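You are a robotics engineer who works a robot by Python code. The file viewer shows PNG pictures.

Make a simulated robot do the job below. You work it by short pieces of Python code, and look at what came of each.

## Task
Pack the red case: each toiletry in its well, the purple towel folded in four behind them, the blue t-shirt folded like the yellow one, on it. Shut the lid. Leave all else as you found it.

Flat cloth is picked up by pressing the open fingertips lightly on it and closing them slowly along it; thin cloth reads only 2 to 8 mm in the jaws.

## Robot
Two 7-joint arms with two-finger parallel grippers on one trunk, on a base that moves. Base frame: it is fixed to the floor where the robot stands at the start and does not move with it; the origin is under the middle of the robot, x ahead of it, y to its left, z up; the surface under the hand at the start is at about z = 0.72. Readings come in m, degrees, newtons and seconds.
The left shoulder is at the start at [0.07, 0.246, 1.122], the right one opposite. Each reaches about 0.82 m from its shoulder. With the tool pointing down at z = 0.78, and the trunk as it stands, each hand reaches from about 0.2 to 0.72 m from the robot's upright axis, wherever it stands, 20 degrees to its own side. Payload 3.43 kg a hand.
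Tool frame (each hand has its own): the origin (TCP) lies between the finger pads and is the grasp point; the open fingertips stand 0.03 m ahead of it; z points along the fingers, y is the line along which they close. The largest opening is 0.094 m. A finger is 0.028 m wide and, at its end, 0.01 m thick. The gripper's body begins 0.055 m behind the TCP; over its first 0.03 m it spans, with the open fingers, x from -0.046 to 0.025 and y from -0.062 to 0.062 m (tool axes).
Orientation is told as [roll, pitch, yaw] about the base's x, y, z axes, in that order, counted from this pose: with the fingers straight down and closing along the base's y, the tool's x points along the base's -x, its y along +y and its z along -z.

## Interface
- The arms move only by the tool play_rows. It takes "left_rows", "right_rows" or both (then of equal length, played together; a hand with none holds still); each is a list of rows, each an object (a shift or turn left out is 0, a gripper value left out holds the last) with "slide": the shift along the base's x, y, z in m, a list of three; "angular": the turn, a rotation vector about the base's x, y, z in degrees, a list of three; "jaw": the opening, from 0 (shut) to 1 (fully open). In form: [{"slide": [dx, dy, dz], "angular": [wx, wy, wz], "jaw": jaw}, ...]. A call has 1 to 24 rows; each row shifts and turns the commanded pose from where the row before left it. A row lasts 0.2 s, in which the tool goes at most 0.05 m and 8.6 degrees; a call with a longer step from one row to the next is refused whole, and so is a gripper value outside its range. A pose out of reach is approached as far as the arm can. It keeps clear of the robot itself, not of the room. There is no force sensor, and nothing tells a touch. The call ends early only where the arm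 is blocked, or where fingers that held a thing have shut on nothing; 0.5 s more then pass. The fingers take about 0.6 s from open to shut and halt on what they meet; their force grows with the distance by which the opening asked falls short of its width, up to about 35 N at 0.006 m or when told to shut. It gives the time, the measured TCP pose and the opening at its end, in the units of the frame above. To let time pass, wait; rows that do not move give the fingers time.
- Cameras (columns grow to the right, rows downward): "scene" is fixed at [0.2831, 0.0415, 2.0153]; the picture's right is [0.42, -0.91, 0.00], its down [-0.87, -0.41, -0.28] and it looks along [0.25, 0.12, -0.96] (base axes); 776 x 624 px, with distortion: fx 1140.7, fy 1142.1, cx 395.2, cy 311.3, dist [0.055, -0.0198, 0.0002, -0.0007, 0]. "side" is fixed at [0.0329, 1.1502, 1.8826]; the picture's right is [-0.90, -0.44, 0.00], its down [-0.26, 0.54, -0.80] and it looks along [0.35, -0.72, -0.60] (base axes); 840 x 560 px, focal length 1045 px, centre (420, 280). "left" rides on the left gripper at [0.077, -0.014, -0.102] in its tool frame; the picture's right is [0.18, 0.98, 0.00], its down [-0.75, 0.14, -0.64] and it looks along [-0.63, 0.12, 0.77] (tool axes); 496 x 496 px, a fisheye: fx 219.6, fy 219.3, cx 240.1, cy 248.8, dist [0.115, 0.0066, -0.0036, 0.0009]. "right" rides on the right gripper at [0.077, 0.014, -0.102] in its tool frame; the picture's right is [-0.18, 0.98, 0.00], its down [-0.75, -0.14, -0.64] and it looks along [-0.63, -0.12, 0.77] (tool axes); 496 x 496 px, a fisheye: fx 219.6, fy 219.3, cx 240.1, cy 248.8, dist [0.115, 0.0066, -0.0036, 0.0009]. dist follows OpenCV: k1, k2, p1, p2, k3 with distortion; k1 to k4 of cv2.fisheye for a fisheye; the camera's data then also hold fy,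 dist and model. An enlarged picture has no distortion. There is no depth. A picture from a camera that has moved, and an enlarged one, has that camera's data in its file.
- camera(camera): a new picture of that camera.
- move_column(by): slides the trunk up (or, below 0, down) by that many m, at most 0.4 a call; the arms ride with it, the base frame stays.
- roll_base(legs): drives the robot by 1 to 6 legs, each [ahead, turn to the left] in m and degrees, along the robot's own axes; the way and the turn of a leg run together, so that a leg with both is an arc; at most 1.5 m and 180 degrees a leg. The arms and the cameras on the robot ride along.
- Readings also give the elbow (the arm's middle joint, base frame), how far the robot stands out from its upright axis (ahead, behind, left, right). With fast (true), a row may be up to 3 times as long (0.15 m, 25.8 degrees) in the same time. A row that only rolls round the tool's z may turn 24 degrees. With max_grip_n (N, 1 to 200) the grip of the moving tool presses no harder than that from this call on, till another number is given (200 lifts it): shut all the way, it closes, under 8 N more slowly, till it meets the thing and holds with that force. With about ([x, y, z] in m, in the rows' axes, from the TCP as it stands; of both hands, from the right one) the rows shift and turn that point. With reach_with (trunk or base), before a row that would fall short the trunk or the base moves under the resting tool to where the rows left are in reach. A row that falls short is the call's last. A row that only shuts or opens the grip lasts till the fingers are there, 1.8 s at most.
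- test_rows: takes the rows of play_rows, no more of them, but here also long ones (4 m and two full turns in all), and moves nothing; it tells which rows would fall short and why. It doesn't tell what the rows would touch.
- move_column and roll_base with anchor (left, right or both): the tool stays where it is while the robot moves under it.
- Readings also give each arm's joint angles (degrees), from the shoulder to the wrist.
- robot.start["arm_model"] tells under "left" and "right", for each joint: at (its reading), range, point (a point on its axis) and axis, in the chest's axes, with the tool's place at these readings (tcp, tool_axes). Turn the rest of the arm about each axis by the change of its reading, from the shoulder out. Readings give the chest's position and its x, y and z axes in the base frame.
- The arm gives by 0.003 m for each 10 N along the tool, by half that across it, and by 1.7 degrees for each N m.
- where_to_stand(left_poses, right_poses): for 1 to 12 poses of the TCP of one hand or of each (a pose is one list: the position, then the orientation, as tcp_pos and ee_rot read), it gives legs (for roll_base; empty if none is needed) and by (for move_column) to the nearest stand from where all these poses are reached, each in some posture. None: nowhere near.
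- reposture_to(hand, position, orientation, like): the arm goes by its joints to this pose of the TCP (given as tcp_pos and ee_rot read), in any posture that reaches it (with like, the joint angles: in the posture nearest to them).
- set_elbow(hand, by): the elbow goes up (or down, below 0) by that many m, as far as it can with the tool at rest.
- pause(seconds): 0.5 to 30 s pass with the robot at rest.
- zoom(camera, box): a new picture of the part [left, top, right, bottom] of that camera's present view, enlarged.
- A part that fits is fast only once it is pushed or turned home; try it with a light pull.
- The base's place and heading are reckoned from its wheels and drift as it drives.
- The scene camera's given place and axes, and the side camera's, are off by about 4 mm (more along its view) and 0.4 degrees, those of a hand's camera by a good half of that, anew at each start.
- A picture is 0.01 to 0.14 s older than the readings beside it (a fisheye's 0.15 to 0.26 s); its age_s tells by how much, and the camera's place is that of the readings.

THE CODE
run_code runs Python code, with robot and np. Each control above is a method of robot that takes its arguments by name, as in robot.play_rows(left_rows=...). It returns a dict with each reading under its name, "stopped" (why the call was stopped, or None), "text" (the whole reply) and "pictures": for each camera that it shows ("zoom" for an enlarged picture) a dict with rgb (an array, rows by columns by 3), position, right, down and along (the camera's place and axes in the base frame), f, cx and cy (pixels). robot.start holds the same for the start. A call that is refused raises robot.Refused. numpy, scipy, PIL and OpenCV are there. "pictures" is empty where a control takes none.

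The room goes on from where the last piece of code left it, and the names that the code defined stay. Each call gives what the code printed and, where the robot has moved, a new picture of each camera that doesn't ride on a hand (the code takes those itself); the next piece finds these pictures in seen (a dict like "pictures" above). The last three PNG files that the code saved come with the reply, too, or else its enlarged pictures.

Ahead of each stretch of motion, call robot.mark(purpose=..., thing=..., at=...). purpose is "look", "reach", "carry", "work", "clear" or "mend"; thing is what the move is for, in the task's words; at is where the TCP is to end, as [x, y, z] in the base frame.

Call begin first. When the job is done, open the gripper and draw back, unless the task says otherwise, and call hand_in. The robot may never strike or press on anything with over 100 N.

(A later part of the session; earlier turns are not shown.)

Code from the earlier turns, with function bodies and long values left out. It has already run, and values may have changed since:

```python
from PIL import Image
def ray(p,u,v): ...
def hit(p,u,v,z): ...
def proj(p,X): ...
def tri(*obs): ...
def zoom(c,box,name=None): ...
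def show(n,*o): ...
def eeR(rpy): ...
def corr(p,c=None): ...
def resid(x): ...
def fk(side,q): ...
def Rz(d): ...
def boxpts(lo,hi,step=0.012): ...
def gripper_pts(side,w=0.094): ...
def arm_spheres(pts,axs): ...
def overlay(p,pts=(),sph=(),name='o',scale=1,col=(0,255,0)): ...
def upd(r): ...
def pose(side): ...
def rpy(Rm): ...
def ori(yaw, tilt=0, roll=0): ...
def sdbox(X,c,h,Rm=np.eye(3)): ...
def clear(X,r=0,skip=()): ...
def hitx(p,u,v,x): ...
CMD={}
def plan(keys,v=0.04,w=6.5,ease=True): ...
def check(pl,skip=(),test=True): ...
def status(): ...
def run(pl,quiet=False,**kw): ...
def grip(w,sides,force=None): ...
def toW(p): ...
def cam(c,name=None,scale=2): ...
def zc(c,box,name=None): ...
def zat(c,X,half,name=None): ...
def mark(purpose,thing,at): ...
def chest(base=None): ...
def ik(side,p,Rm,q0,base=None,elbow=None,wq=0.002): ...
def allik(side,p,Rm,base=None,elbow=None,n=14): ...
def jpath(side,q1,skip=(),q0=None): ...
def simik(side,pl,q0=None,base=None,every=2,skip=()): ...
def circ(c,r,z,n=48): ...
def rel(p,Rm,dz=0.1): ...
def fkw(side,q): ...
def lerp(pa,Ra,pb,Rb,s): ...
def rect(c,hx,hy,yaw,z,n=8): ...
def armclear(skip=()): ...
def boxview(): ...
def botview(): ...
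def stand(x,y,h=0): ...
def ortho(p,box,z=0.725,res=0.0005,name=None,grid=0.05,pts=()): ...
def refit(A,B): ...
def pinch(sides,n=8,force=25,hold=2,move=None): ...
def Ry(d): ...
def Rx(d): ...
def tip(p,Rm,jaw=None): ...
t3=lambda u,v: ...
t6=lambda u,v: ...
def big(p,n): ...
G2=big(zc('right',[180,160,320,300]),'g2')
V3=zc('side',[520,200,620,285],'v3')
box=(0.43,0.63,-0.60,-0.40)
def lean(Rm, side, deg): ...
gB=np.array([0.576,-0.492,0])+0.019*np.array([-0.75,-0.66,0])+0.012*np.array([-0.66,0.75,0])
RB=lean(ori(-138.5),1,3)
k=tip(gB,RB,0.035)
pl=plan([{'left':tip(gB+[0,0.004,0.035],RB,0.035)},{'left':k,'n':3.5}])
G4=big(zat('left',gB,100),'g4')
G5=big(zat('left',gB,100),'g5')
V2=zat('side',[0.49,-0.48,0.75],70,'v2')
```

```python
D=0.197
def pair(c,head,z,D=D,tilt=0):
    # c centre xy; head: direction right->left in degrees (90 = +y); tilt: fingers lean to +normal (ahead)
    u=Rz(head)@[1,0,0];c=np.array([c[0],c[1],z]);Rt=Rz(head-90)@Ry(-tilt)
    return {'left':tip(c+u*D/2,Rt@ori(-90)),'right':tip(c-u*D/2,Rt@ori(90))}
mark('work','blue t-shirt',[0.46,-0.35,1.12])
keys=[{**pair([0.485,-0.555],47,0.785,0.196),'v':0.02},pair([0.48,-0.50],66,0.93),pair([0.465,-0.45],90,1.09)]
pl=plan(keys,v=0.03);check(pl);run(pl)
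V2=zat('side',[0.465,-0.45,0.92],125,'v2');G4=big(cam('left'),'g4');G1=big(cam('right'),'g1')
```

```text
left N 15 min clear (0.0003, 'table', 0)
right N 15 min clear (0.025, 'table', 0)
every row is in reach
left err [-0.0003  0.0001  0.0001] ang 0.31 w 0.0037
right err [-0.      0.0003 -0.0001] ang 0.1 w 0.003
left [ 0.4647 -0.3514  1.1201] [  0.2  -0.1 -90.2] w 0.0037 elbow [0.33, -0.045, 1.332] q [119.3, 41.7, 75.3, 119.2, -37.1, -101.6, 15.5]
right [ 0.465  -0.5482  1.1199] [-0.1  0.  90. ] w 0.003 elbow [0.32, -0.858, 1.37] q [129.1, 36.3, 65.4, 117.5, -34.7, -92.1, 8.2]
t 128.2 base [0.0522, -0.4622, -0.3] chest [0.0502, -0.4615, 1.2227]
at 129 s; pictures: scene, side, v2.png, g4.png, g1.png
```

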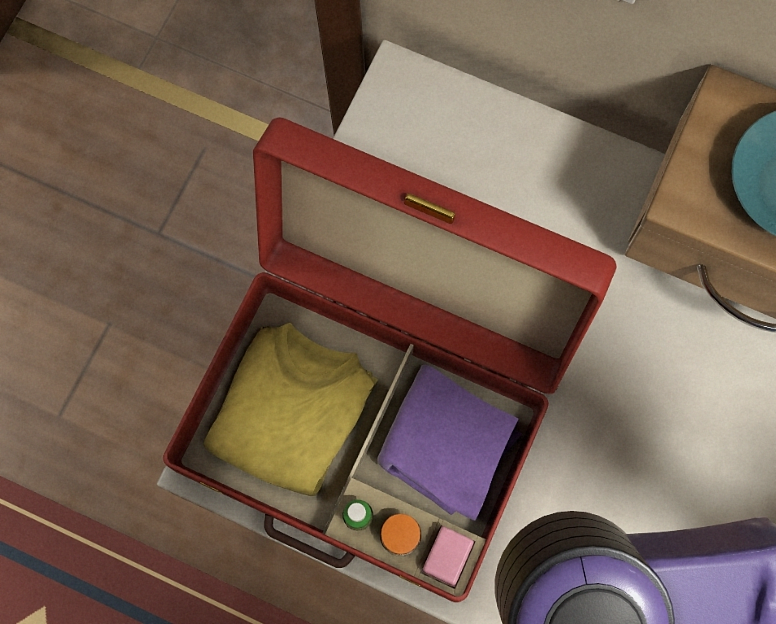

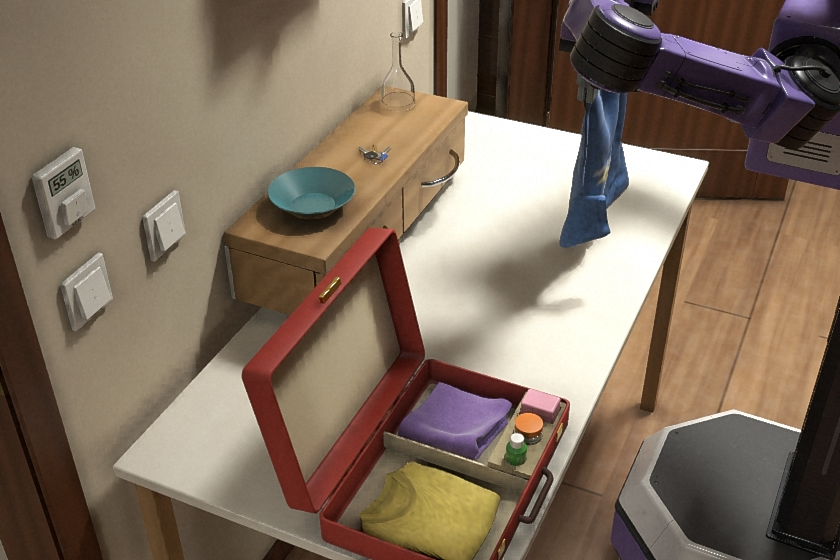

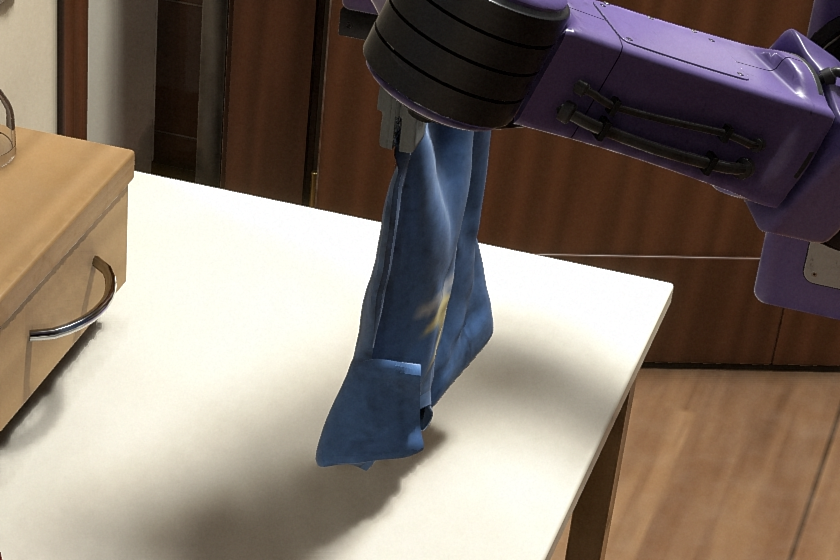

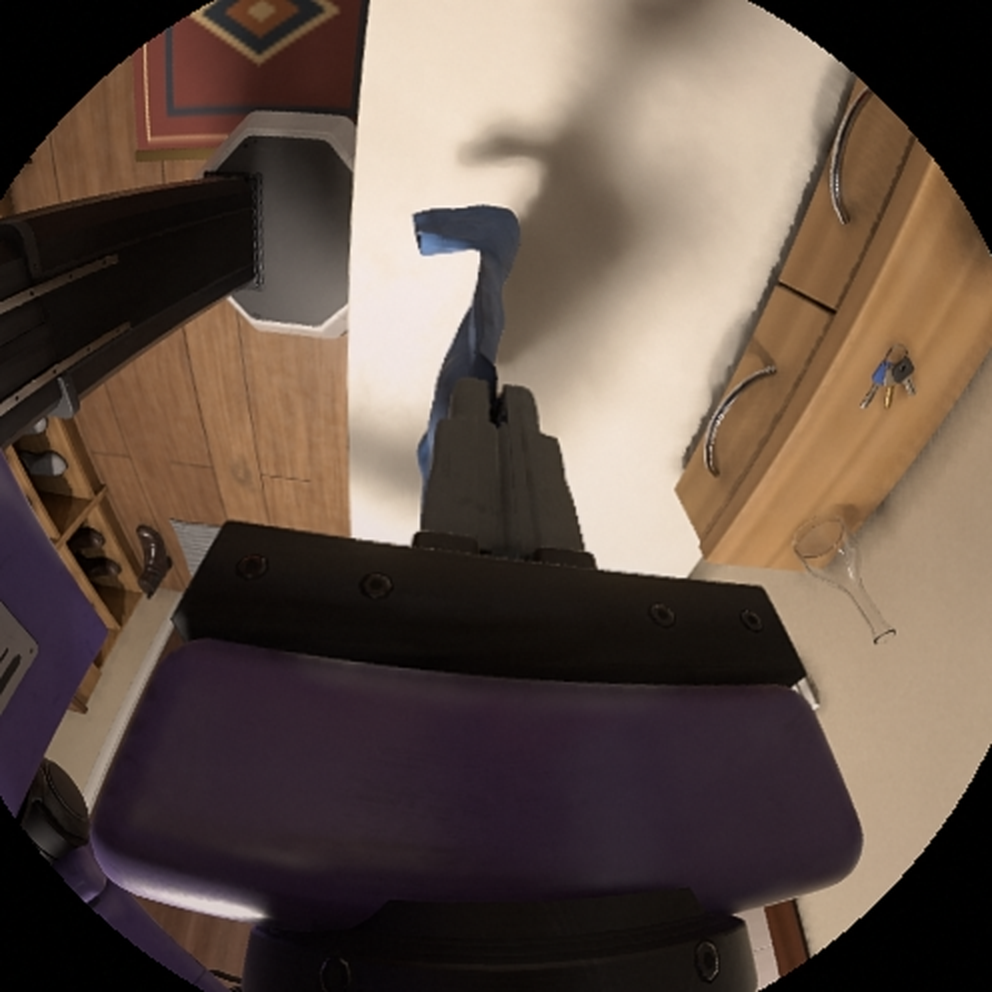

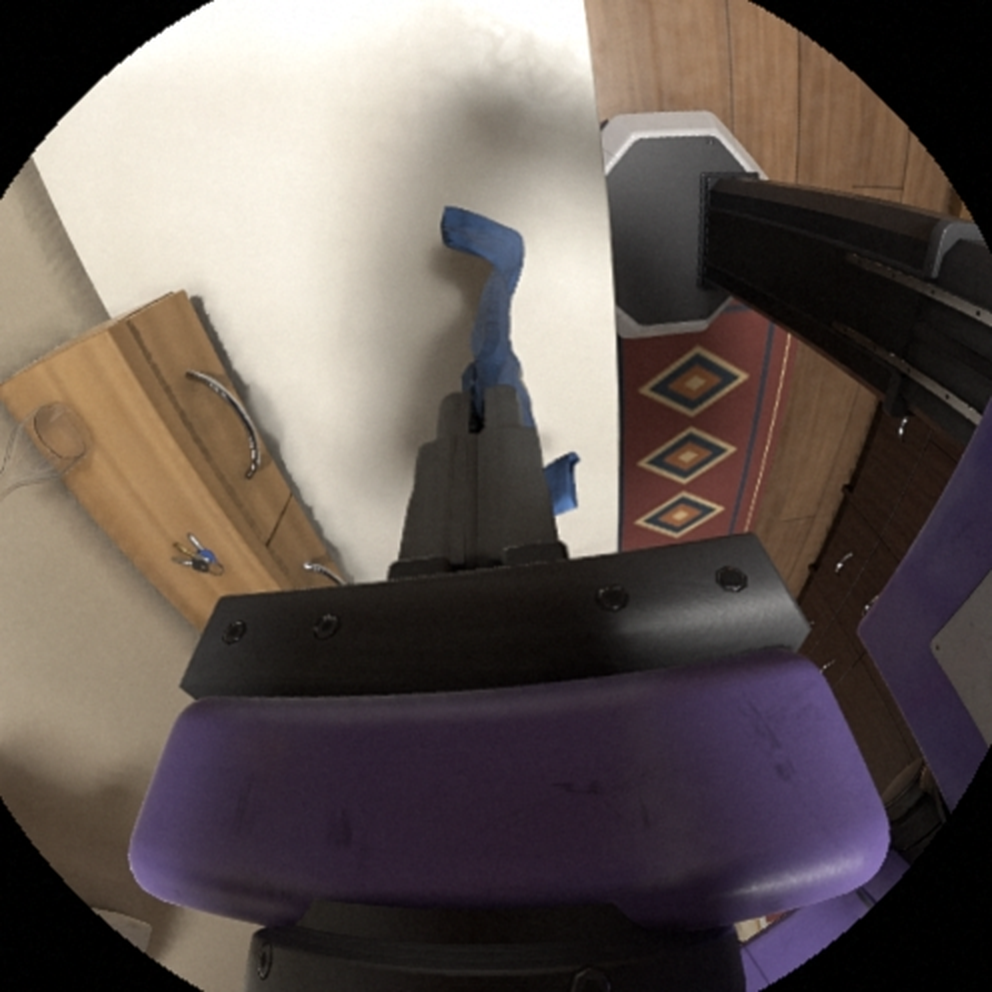

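```python
V3=zc('side',[550,150,660,255],'v3')
G2=big(zc('left',[195,85,295,185]),'g2');G3=big(zc('right',[205,90,305,190]),'g3')
show('L cuff bottom',(V2,423,447),(G4,413/2,215/2));show('L cuff top',(V2,420,365),(G4,421/2,254/2));show('L shoulder',(V2,317,463),(G4,518/2,220/2))
```

```text
L cuff bottom [ 0.4087 -0.3147  0.8605] [0.0036, 0.0036]
L cuff top [ 0.4233 -0.3318  0.9211] [0.003, 0.003]
L shoulder [ 0.4898 -0.3083  0.8244] [0.0039, 0.0039]
at 131 s; pictures: v3.png, g2.png, g3.png
```

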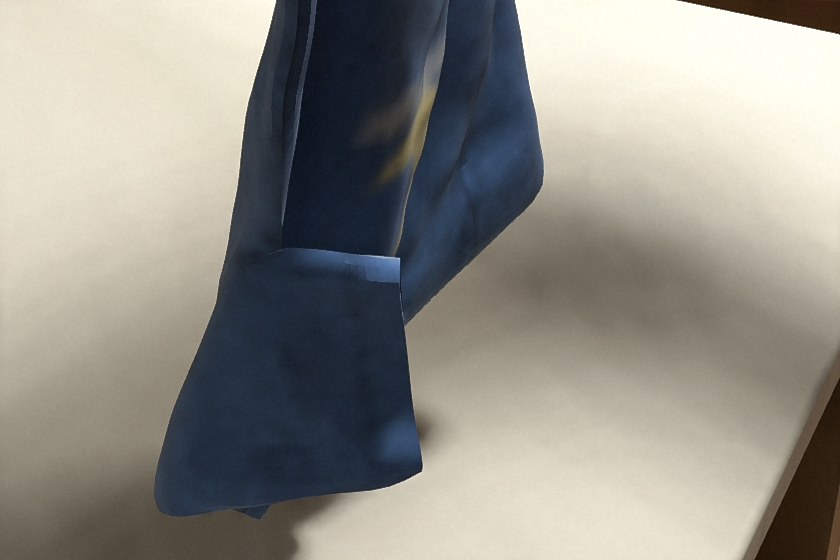

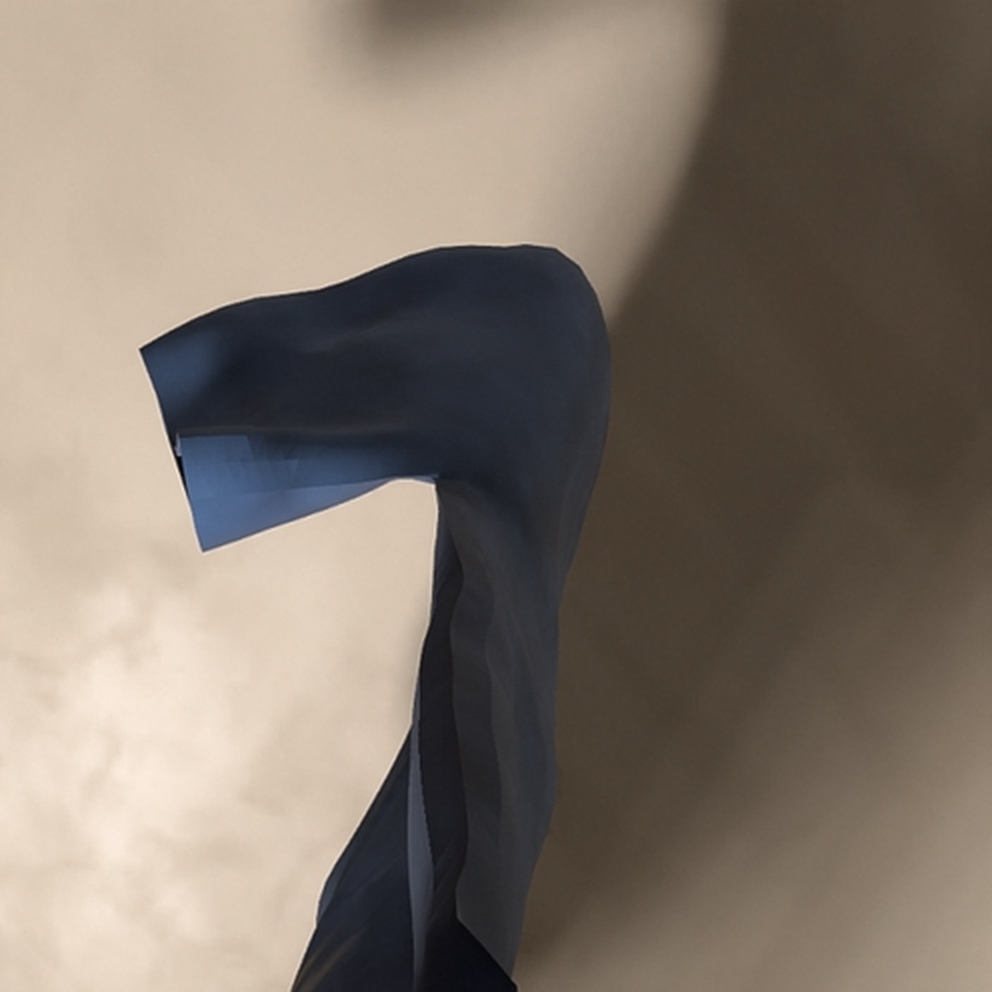

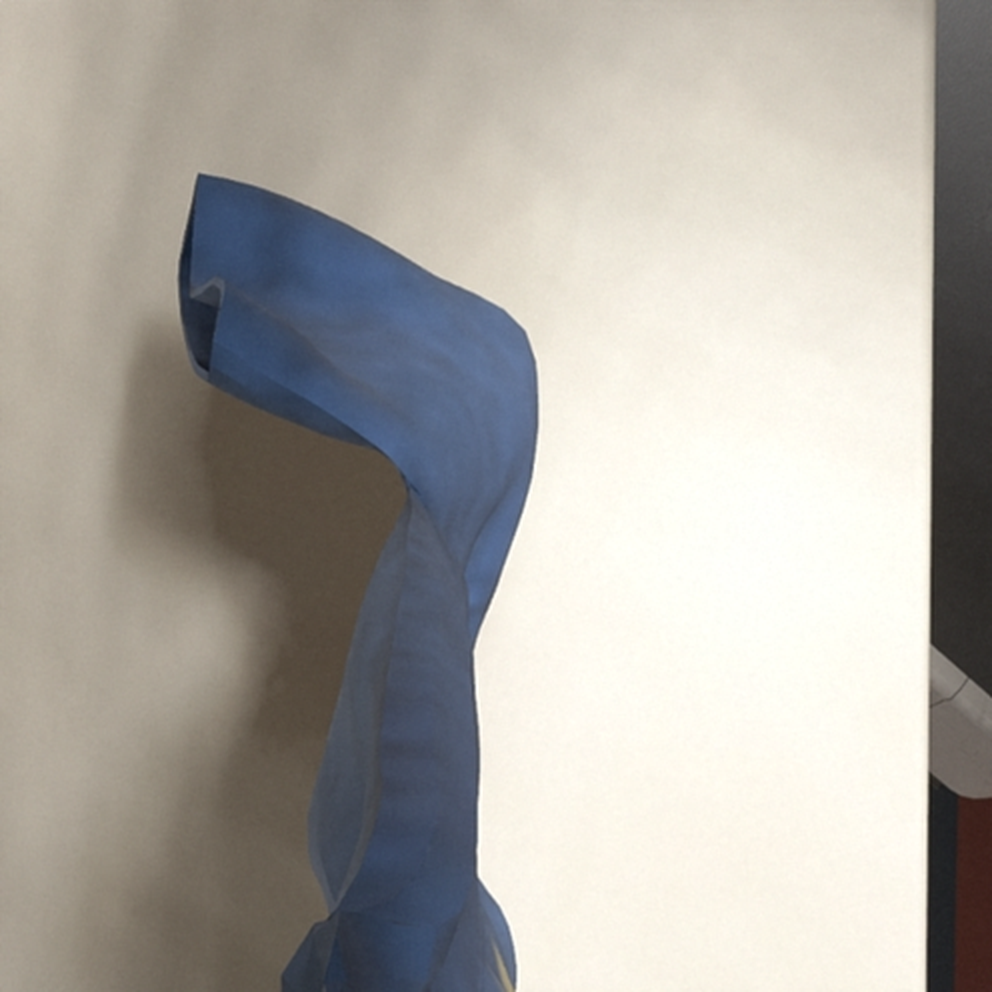

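```python
mark('work','blue t-shirt',[0.63,-0.53,0.758])
r=upd(robot.roll_base(legs=[[0.07,0]]));print(r['stopped']);CMD.clear();status()
k_turn=[pair([0.51,-0.33],48,1.07),pair([0.485,-0.20],0,1.045)]
k_lay=[{**pair([0.485,-0.205],0,1.01),'v':0.025},{**pair([0.49,-0.245],0,0.965),'v':0.025},{**pair([0.53,-0.33],0,0.885),'v':0.028},{**pair([0.535,-0.43],0,0.795),'v':0.028},{**pair([0.535,-0.50],0,0.745),'v':0.025},{**pair([0.535,-0.535],0,0.73),'v':0.018}]
pl=plan(k_turn);check(pl);pl2=plan(k_turn+k_lay);check(pl2)
simik('left',pl2,every=6);simik('right',pl2,every=6);
```

```text
None
left [ 0.5342 -0.3522  1.1213] [  0.4  -0.1 -90.3] w 0.0037 elbow [0.403, -0.0461, 1.332] q [119.3, 41.7, 75.3, 119.2, -37.2, -101.6, 15.4]
right [ 0.534  -0.5486  1.121 ] [-0.3  0.  89.9] w 0.003 elbow [0.392, -0.858, 1.371] q [129.1, 36.2, 65.4, 117.6, -34.7, -92.0, 8.3]
t 132.4 base [0.1202, -0.466, -0.3] chest [0.1192, -0.4619, 1.2228]
left N 15 min clear (0.193, 'lid', 15)
right N 15 min clear (0.2904, 'lid', 15)
right hand would fall short: row 13, 14, 15 (row 13: joint 2 at its end (1 is at the shoulder); short by 0.009 m and 2.0 degrees; no clear posture reaches the last pose from here; it does with the tool turned by [15.0, 0.0, 0.0] degrees about the base axes; with reach_with the robot looks for a place from which the rows are in reach)
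left N 33 min clear (0.01, 'table', 33)
right N 33 min clear (0.01, 'table', 33)
right hand would fall short: row 9, 10, 11, 12, 13 (row 9: the arm would meet the robot's body; short by 0.01 m and 2.0 degrees; another posture of the arm reaches the last pose; with reach_with the robot looks for a place from which the rows are in reach)
0 [ 0.534 -0.352  1.121] [ 119.   42.   75.  119.  -37. -102.   15.] 0.0 [ 0.41 -0.04  1.33] (0.3238, 'lid')
6 [ 0.574 -0.263  1.102] [ 109.   56.   80.  117.  -42. -111.  -32.] 0.0 [0.39 0.01 1.28] (0.2787, 'lid')
12 [ 0.583 -0.206  1.086] [ 100.   65.   87.  116.  -45. -115.  -83.] 0.0 [0.36 0.04 1.25] (0.2518, 'lid')
18 [ 0.589 -0.246  0.994] [  88.   58.   85.  115.  -61. -102.  -90.] 0.0 [0.39 0.02 1.22] (0.2024, 'lid')
24 [ 0.631 -0.361  0.886] [ 77.  31.  82.  92. -75. -91. -89.] 0.0 [ 0.46 -0.08  1.16] (0.1448, 'shelf')
30 [ 0.634 -0.484  0.784] [ 66.   4.  80.  61. -83. -82. -93.] 0.0 [ 0.47 -0.22  1.1 ] (0.0928, 'handle')
33 [ 0.634 -0.535  0.76 ] [ 62. -10.  81.  41. -84. -79. -99.] 0.0 [ 0.45 -0.29  1.09] (0.0798, 'handle')
0 [ 0.534 -0.549  1.121] [129.  36.  65. 118. -35. -92.   8.] 0.0 [ 0.4  -0.85  1.37] (0.3621, 'wall')
6 [ 0.451 -0.418  1.102] [138.   9.  66. 116. -28. -73.  54.] 0.0 [ 0.4  -0.72  1.43] (0.4251, 'shelf')
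12 [ 0.393 -0.228  1.086] [ 106.  -23.   90.   82.  -43. -103.  130.] 0.0022 [ 0.45 -0.56  1.29] (0.3507, 'lid')
18 [ 0.392 -0.246  0.994] [  82.  -20.   88.   87.  -62. -110.  142.] 0.0 [ 0.46 -0.57  1.19] (0.3233, 'lid')
24 [ 0.434 -0.361  0.886] [  71.    3.   80.  103.  -80. -100.  133.] 0.0 [ 0.47 -0.69  1.12] (0.2609, 'table')
30 [ 0.436 -0.484  0.784] [  62.   25.   71.  111. -100.  -87.  120.] 0.0 [ 0.44 -0.8   1.09] (0.1593, 'table')
33 [ 0.436 -0.535  0.76 ] [  61.   34.   69.  113. -106.  -81.  114.] 0.0 [ 0.42 -0.84  1.09] (0.135, 'table')
at 133 s; pictures: scene, side
```

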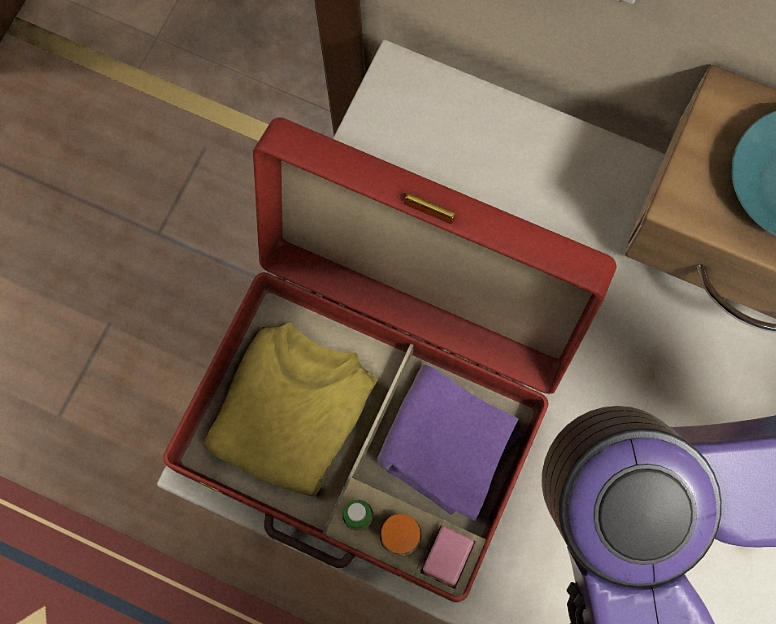

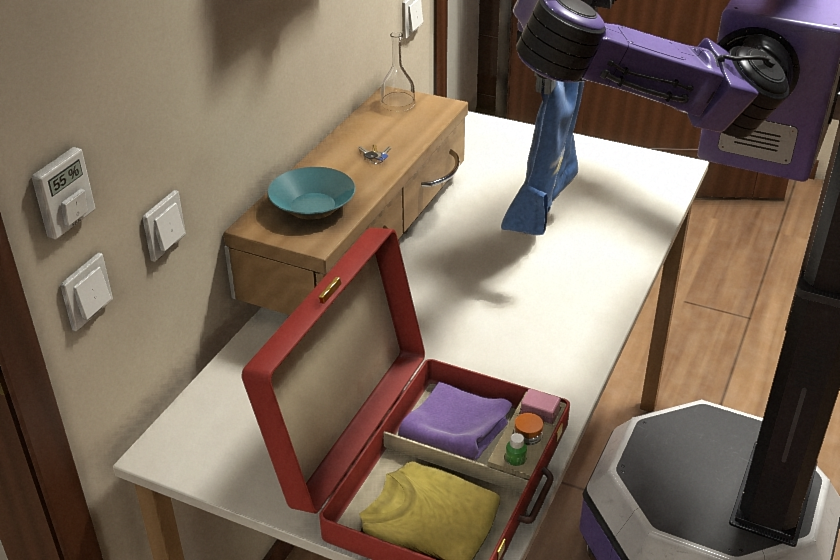

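```python
def pr2(c,head,z,tr=0,tl=0,D=D,**kw):
    u=Rz(head)@[1,0,0];c=np.array([c[0],c[1],z]);Rt=Rz(head-90)
    return {'left':tip(c+u*D/2,Rt@Ry(tl)@ori(-90)),'right':tip(c-u*D/2,Rt@Ry(tr)@ori(90)),**kw}
k_turn=[pr2([0.52,-0.35],48,1.07,8,4),pr2([0.50,-0.235],0,1.045,18,8)]
k_lay=[pr2([0.50,-0.24],0,1.01,18,8,v=.025),pr2([0.503,-0.28],0,0.965,18,8,v=.025),pr2([0.535,-0.36],0,0.885,18,6,v=.028),pr2([0.537,-0.455],0,0.795,18,3,v=.028),pr2([0.537,-0.52],0,0.747,18,0,v=.025),pr2([0.537,-0.555],0,0.731,18,0,v=.018)]
print(k_turn[-1]['right'][1][:,2])
pl=plan(k_turn);check(pl);pl2=plan(k_turn+k_lay);check(pl2)
```

```text
[-0.      0.309  -0.9511]
left N 15 min clear (0.1986, 'bowl', 15)
right N 15 min clear (0.2963, 'shelf', 0)
every row is in reach
left N 33 min clear (0.011, 'table', 33)
right N 33 min clear (0.0079, 'table', 33)
every row is in reach
at 137 s; pictures: scene, side
```

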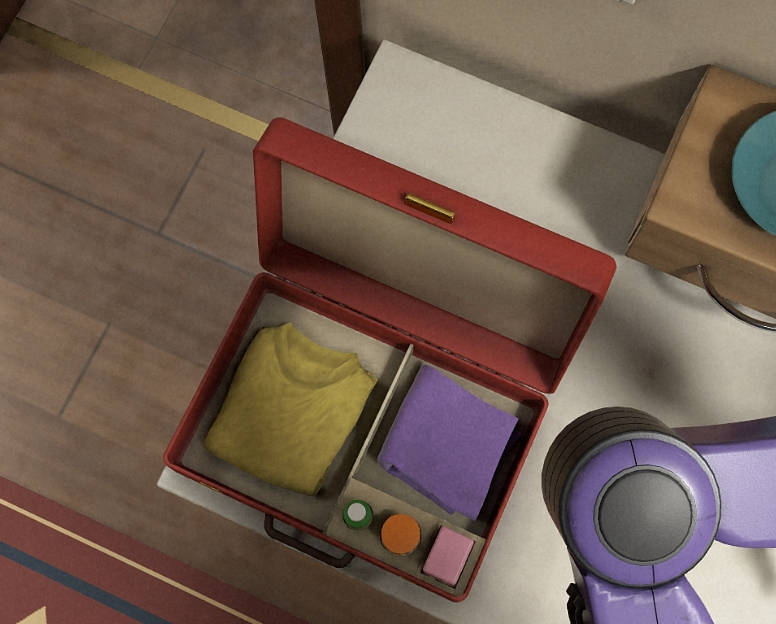

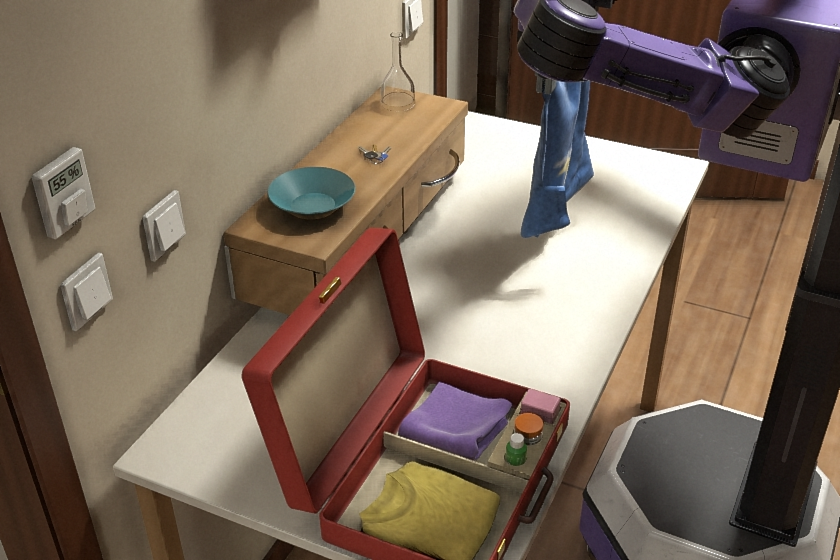

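```python
run(plan(k_turn,w=5.5))
V2=zat('side',[0.5,-0.235,0.89],125,'v2');G4=big(cam('left'),'g4');G1=big(cam('right'),'g1')
```

```text
left err [ 0.003   0.0002 -0.0015] ang 0.36 w 0.0037
right err [ 0.0028 -0.     -0.0012] ang 0.29 w 0.003
left [ 0.6015 -0.239   1.0732] [ -8.2   0.3 180. ] w 0.0037 elbow [0.388, -0.001, 1.249] q [98.0, 53.6, 87.2, 112.3, -46.6, -122.0, -79.0]
right [ 0.4043 -0.2443  1.0723] [18.2  0.  -0.2] w 0.003 elbow [0.401, -0.612, 1.401] q [132.2, -13.9, 72.4, 100.7, -39.0, -49.4, 111.1]
t 142.7 base [0.1203, -0.466, -0.3] chest [0.1226, -0.4618, 1.223]
at 144 s; pictures: scene, side, v2.png, g4.png, g1.png
```

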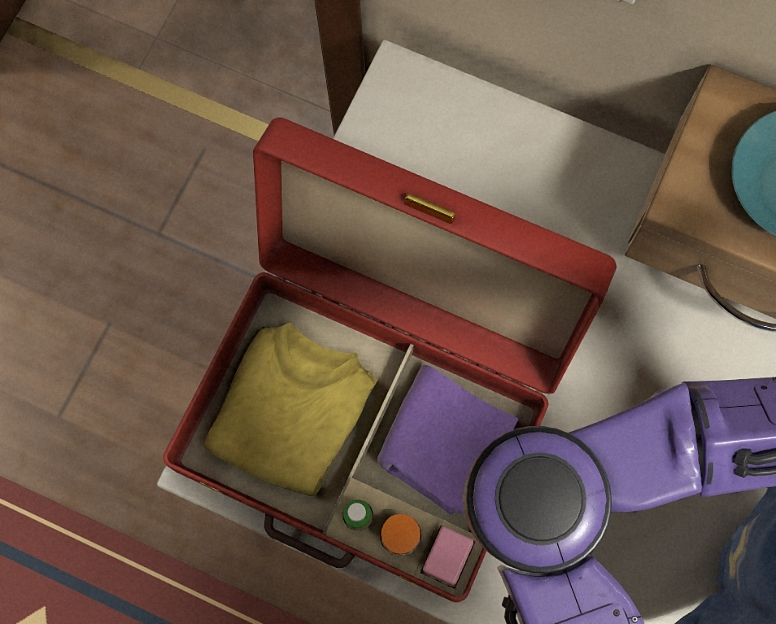

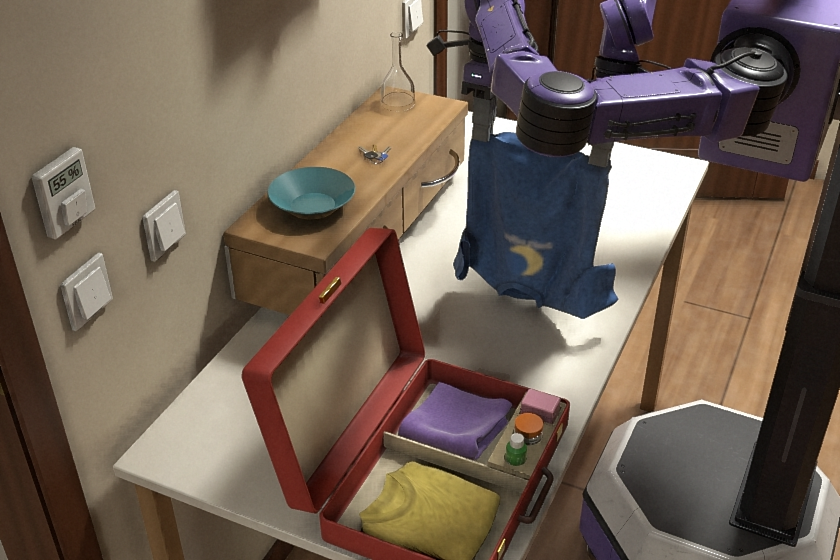

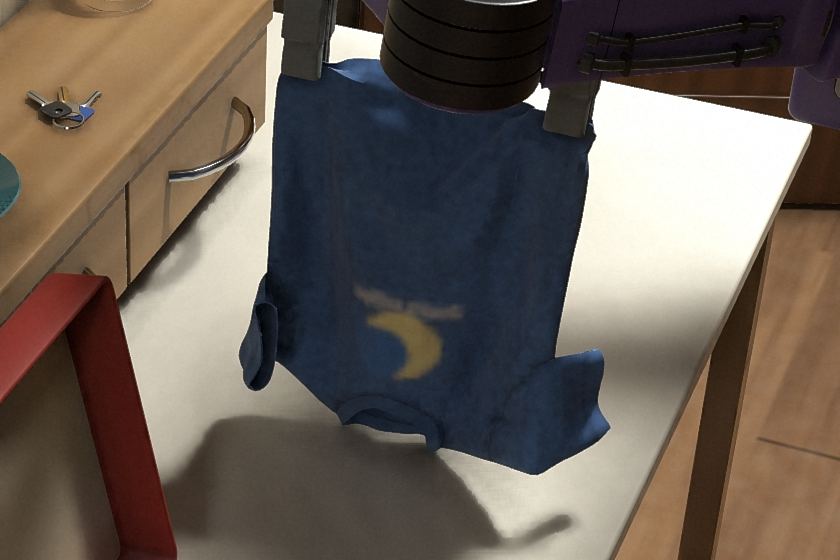

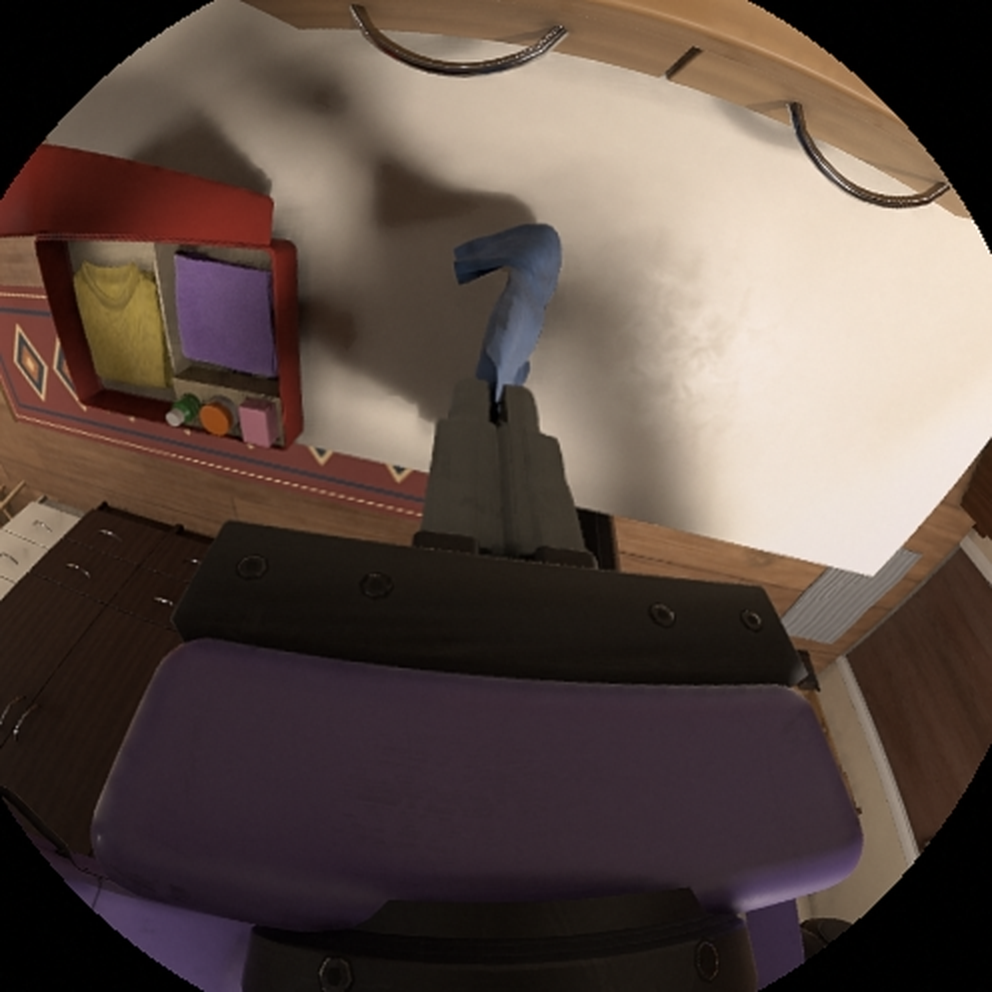

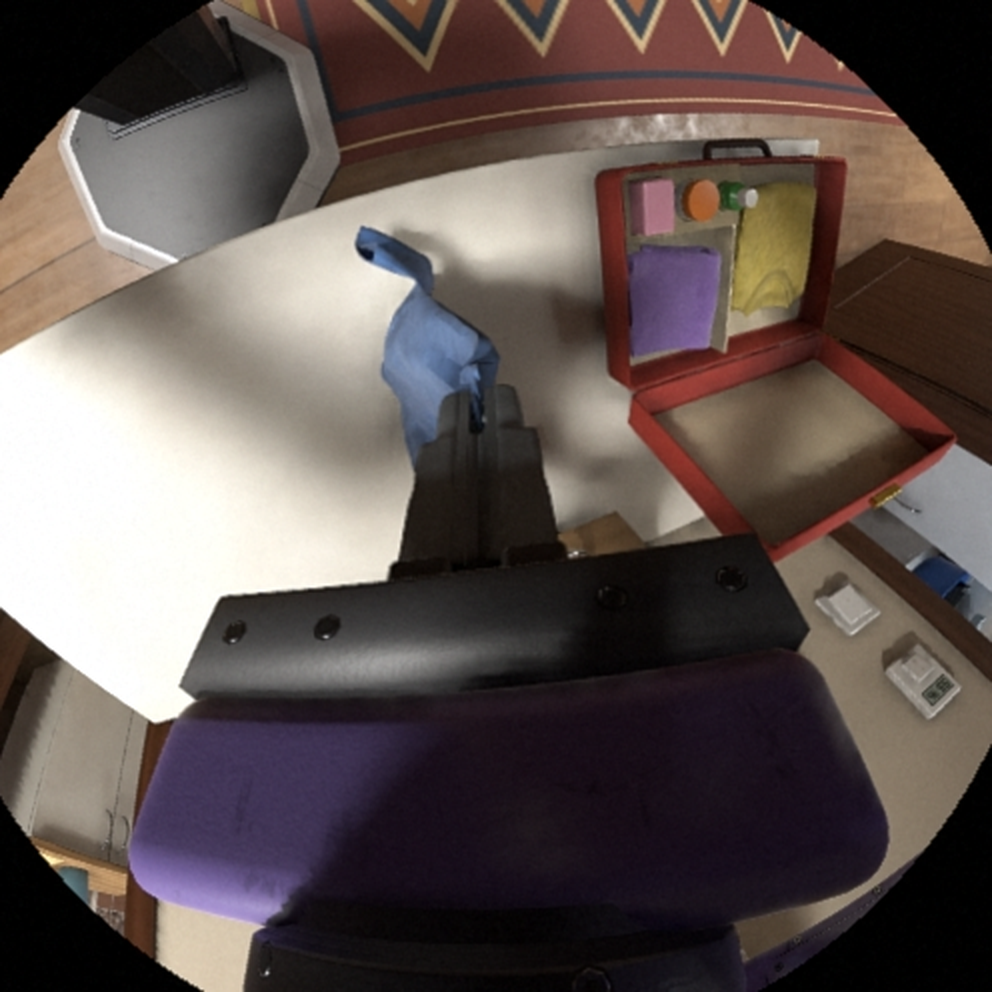

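```python
def hity(p,u,v,y):
    o,d=ray(p,u,v);return o+d*(y-o[1])/d[1]
print('collar',hity(V2,343,423,-0.235),hity(V2,434,450,-0.235))
mark('work','blue t-shirt',k_lay[-1]['left'][0])
run(plan(k_lay[:3]))
V2=zat('side',[0.52,-0.29,0.78],115,'v2');G4=big(cam('left'),'g4');G1=big(cam('right'),'g1')
```

```text
collar [ 0.5562 -0.235   0.736 ] [ 0.479  -0.235   0.7347]
left err [ 0.0027 -0.0003 -0.0011] ang 0.24 w 0.0037
right err [ 0.0025 -0.     -0.0016] ang 0.23 w 0.003
left [ 0.6362 -0.3635  0.9137] [  -6.2    0.1 -179.9] w 0.0037 elbow [0.456, -0.105, 1.165] q [77.9, 28.5, 85.6, 91.8, -71.3, -103.6, -82.0]
right [ 0.439  -0.3693  0.9119] [18.2  0.  -0.1] w 0.003 elbow [0.42, -0.614, 1.377] q [128.5, -15.1, 43.9, 116.1, -67.0, -13.2, 108.9]
t 145.8 base [0.1203, -0.466, -0.3] chest [0.1224, -0.4619, 1.2233]
at 146 s; pictures: scene, side, v2.png, g4.png, g1.png
```

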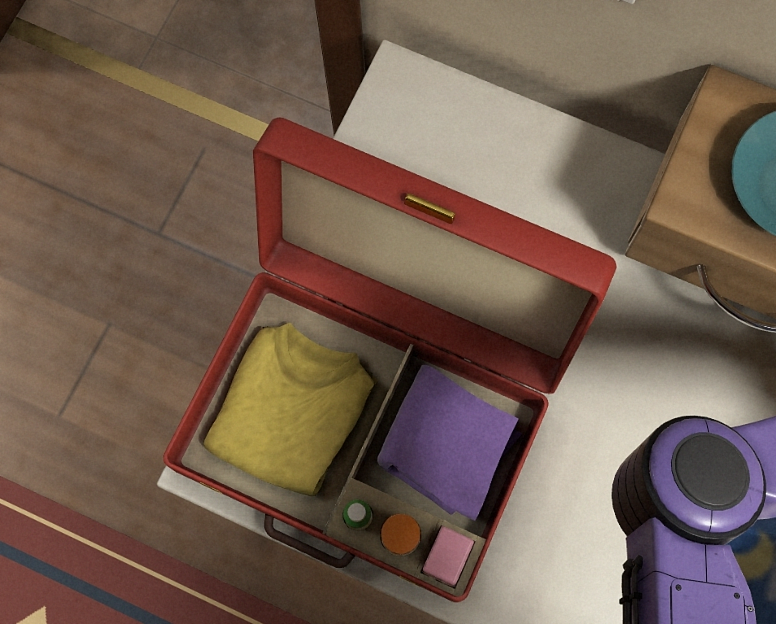

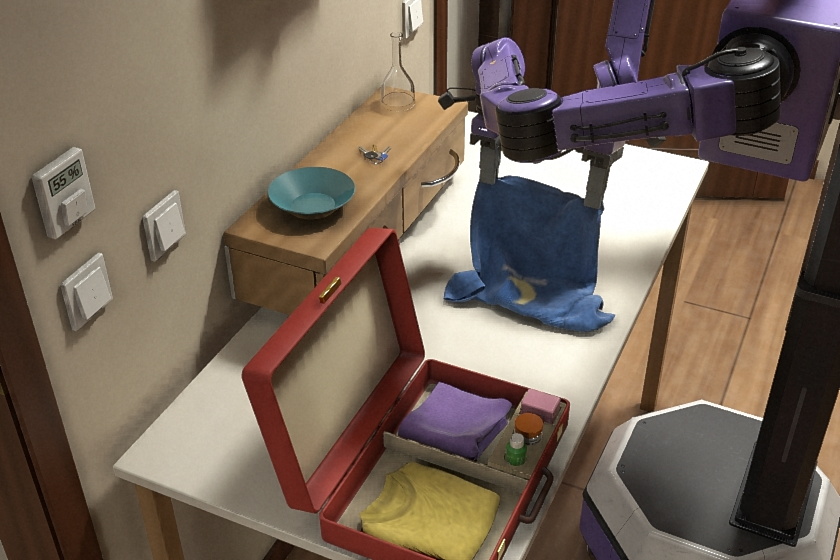

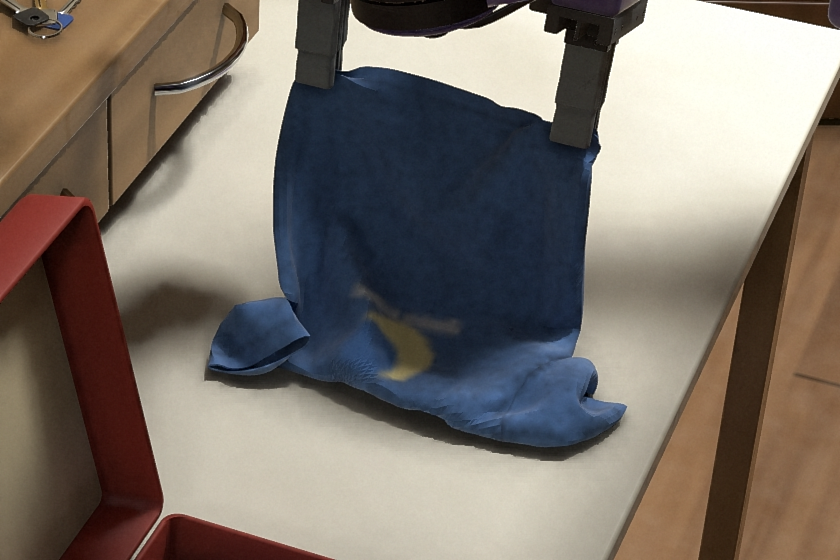

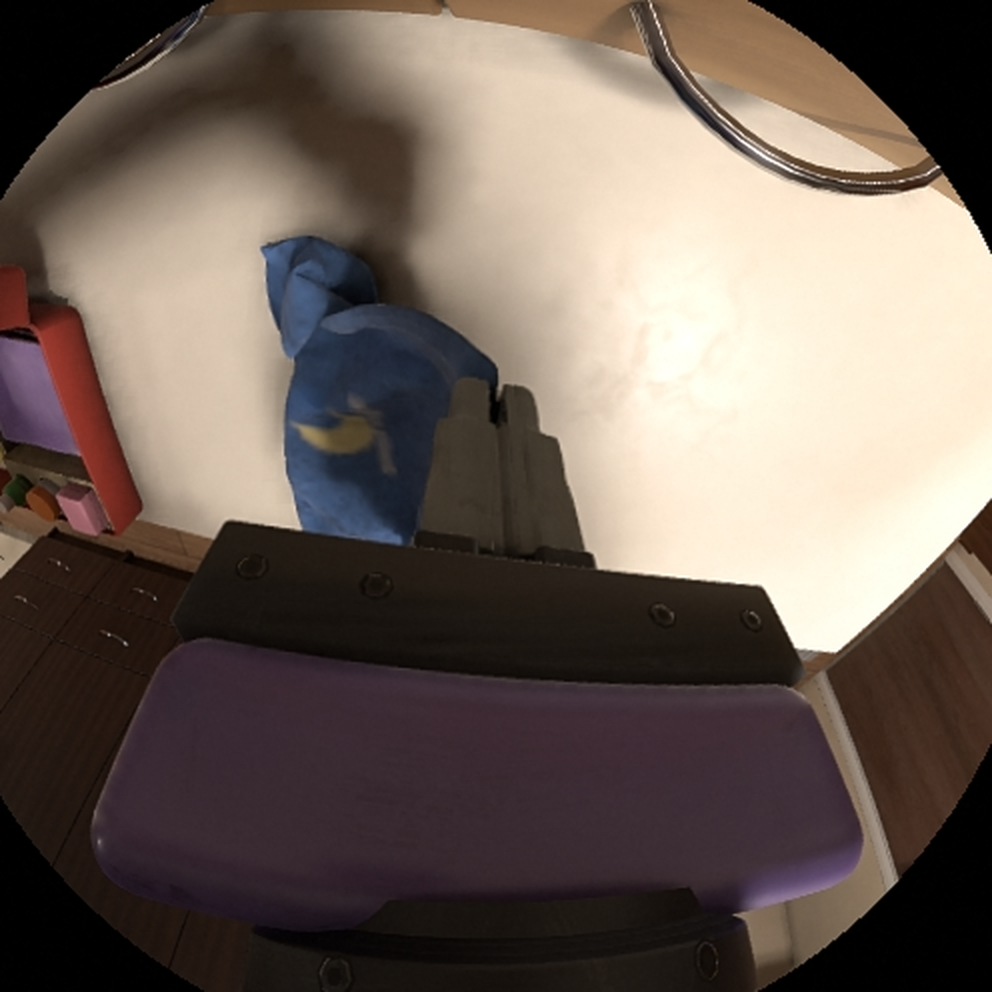

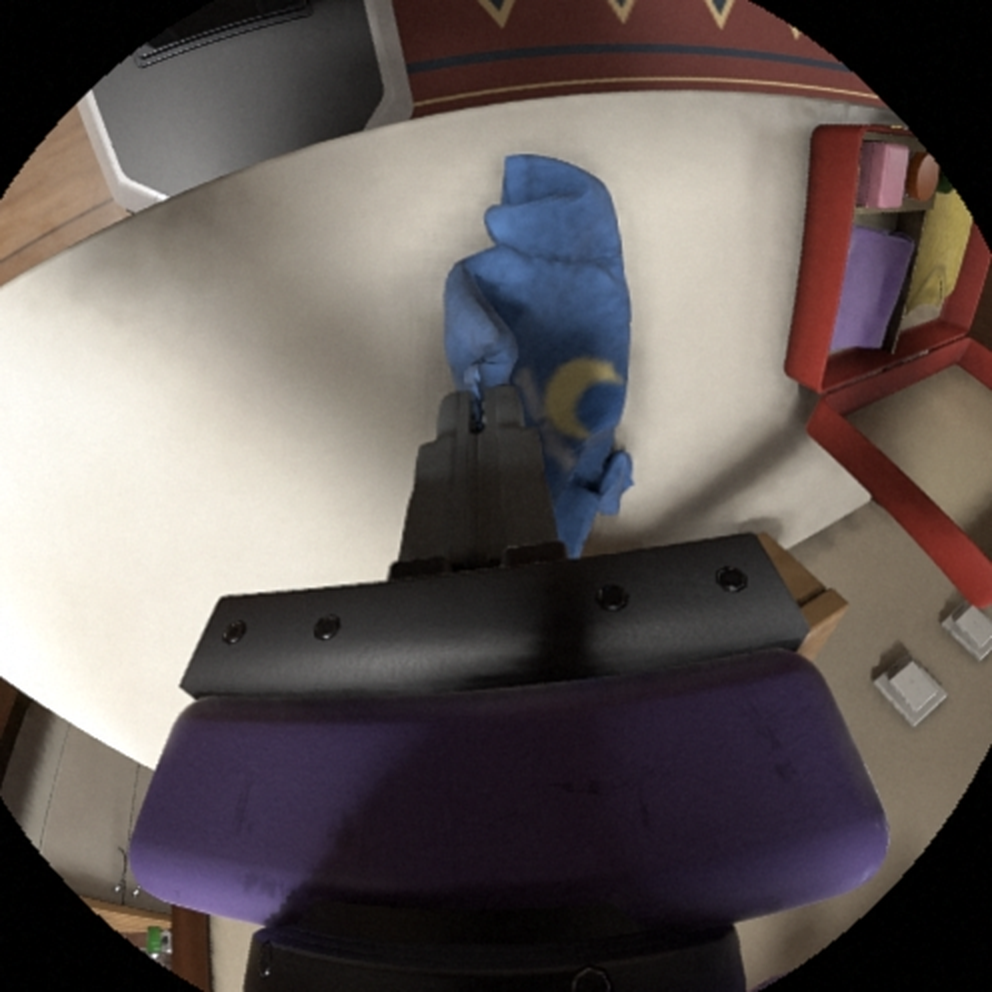

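```python
k_up=[pr2([0.525,-0.29],0,0.98,20,7,v=.03),pr2([0.515,-0.20],0,1.047,25,8,v=.03)]
k_lay=[pr2([0.515,-0.235],0,1.028,24,8,v=.022),pr2([0.516,-0.295],0,1.005,22,7,v=.028),pr2([0.52,-0.37],0,0.95,20,4,v=.03),pr2([0.525,-0.46],0,0.86,18,-2,v=.03),pr2([0.527,-0.535],0,0.775,18,-8,v=.028),pr2([0.527,-0.575],0,0.74,18,-10,v=.02),pr2([0.527,-0.592],0,0.731,18,-10,v=.015)]
check(plan(k_up+k_lay))
mark('mend','blue t-shirt',k_up[-1]['left'][0])
pl=plan(k_up);check(pl);run(pl)
V2=zat('side',[0.5,-0.2,0.85],125,'v2');G4=big(cam('left'),'g4');G1=big(cam('right'),'g1')
```

```text
left N 28 min clear (0.0093, 'table', 28)
right N 28 min clear (0.0079, 'table', 28)
every row is in reach
left N 8 min clear (0.1024, 'handle', 0)
right N 8 min clear (0.1619, 'table', 0)
every row is in reach
left err [ 0.0034 -0.0001 -0.001 ] ang 0.37 w 0.0037
right err [ 0.003   0.0002 -0.0007] ang 0.22 w 0.003
left [ 0.6169 -0.2043  1.0757] [  -8.1   -0.3 -179.8] w 0.0037 elbow [0.376, 0.009, 1.246] q [97.6, 56.8, 87.9, 109.0, -46.7, -123.2, -84.8]
right [ 0.4195 -0.2125  1.0735] [25.2 -0.   0.1] w 0.003 elbow [0.409, -0.606, 1.386] q [128.9, -15.4, 71.5, 96.5, -43.0, -42.9, 107.9]
t 148.5 base [0.1203, -0.466, -0.3] chest [0.1225, -0.4619, 1.2228]
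at 149 s; pictures: scene, side, v2.png, g4.png, g1.png
```

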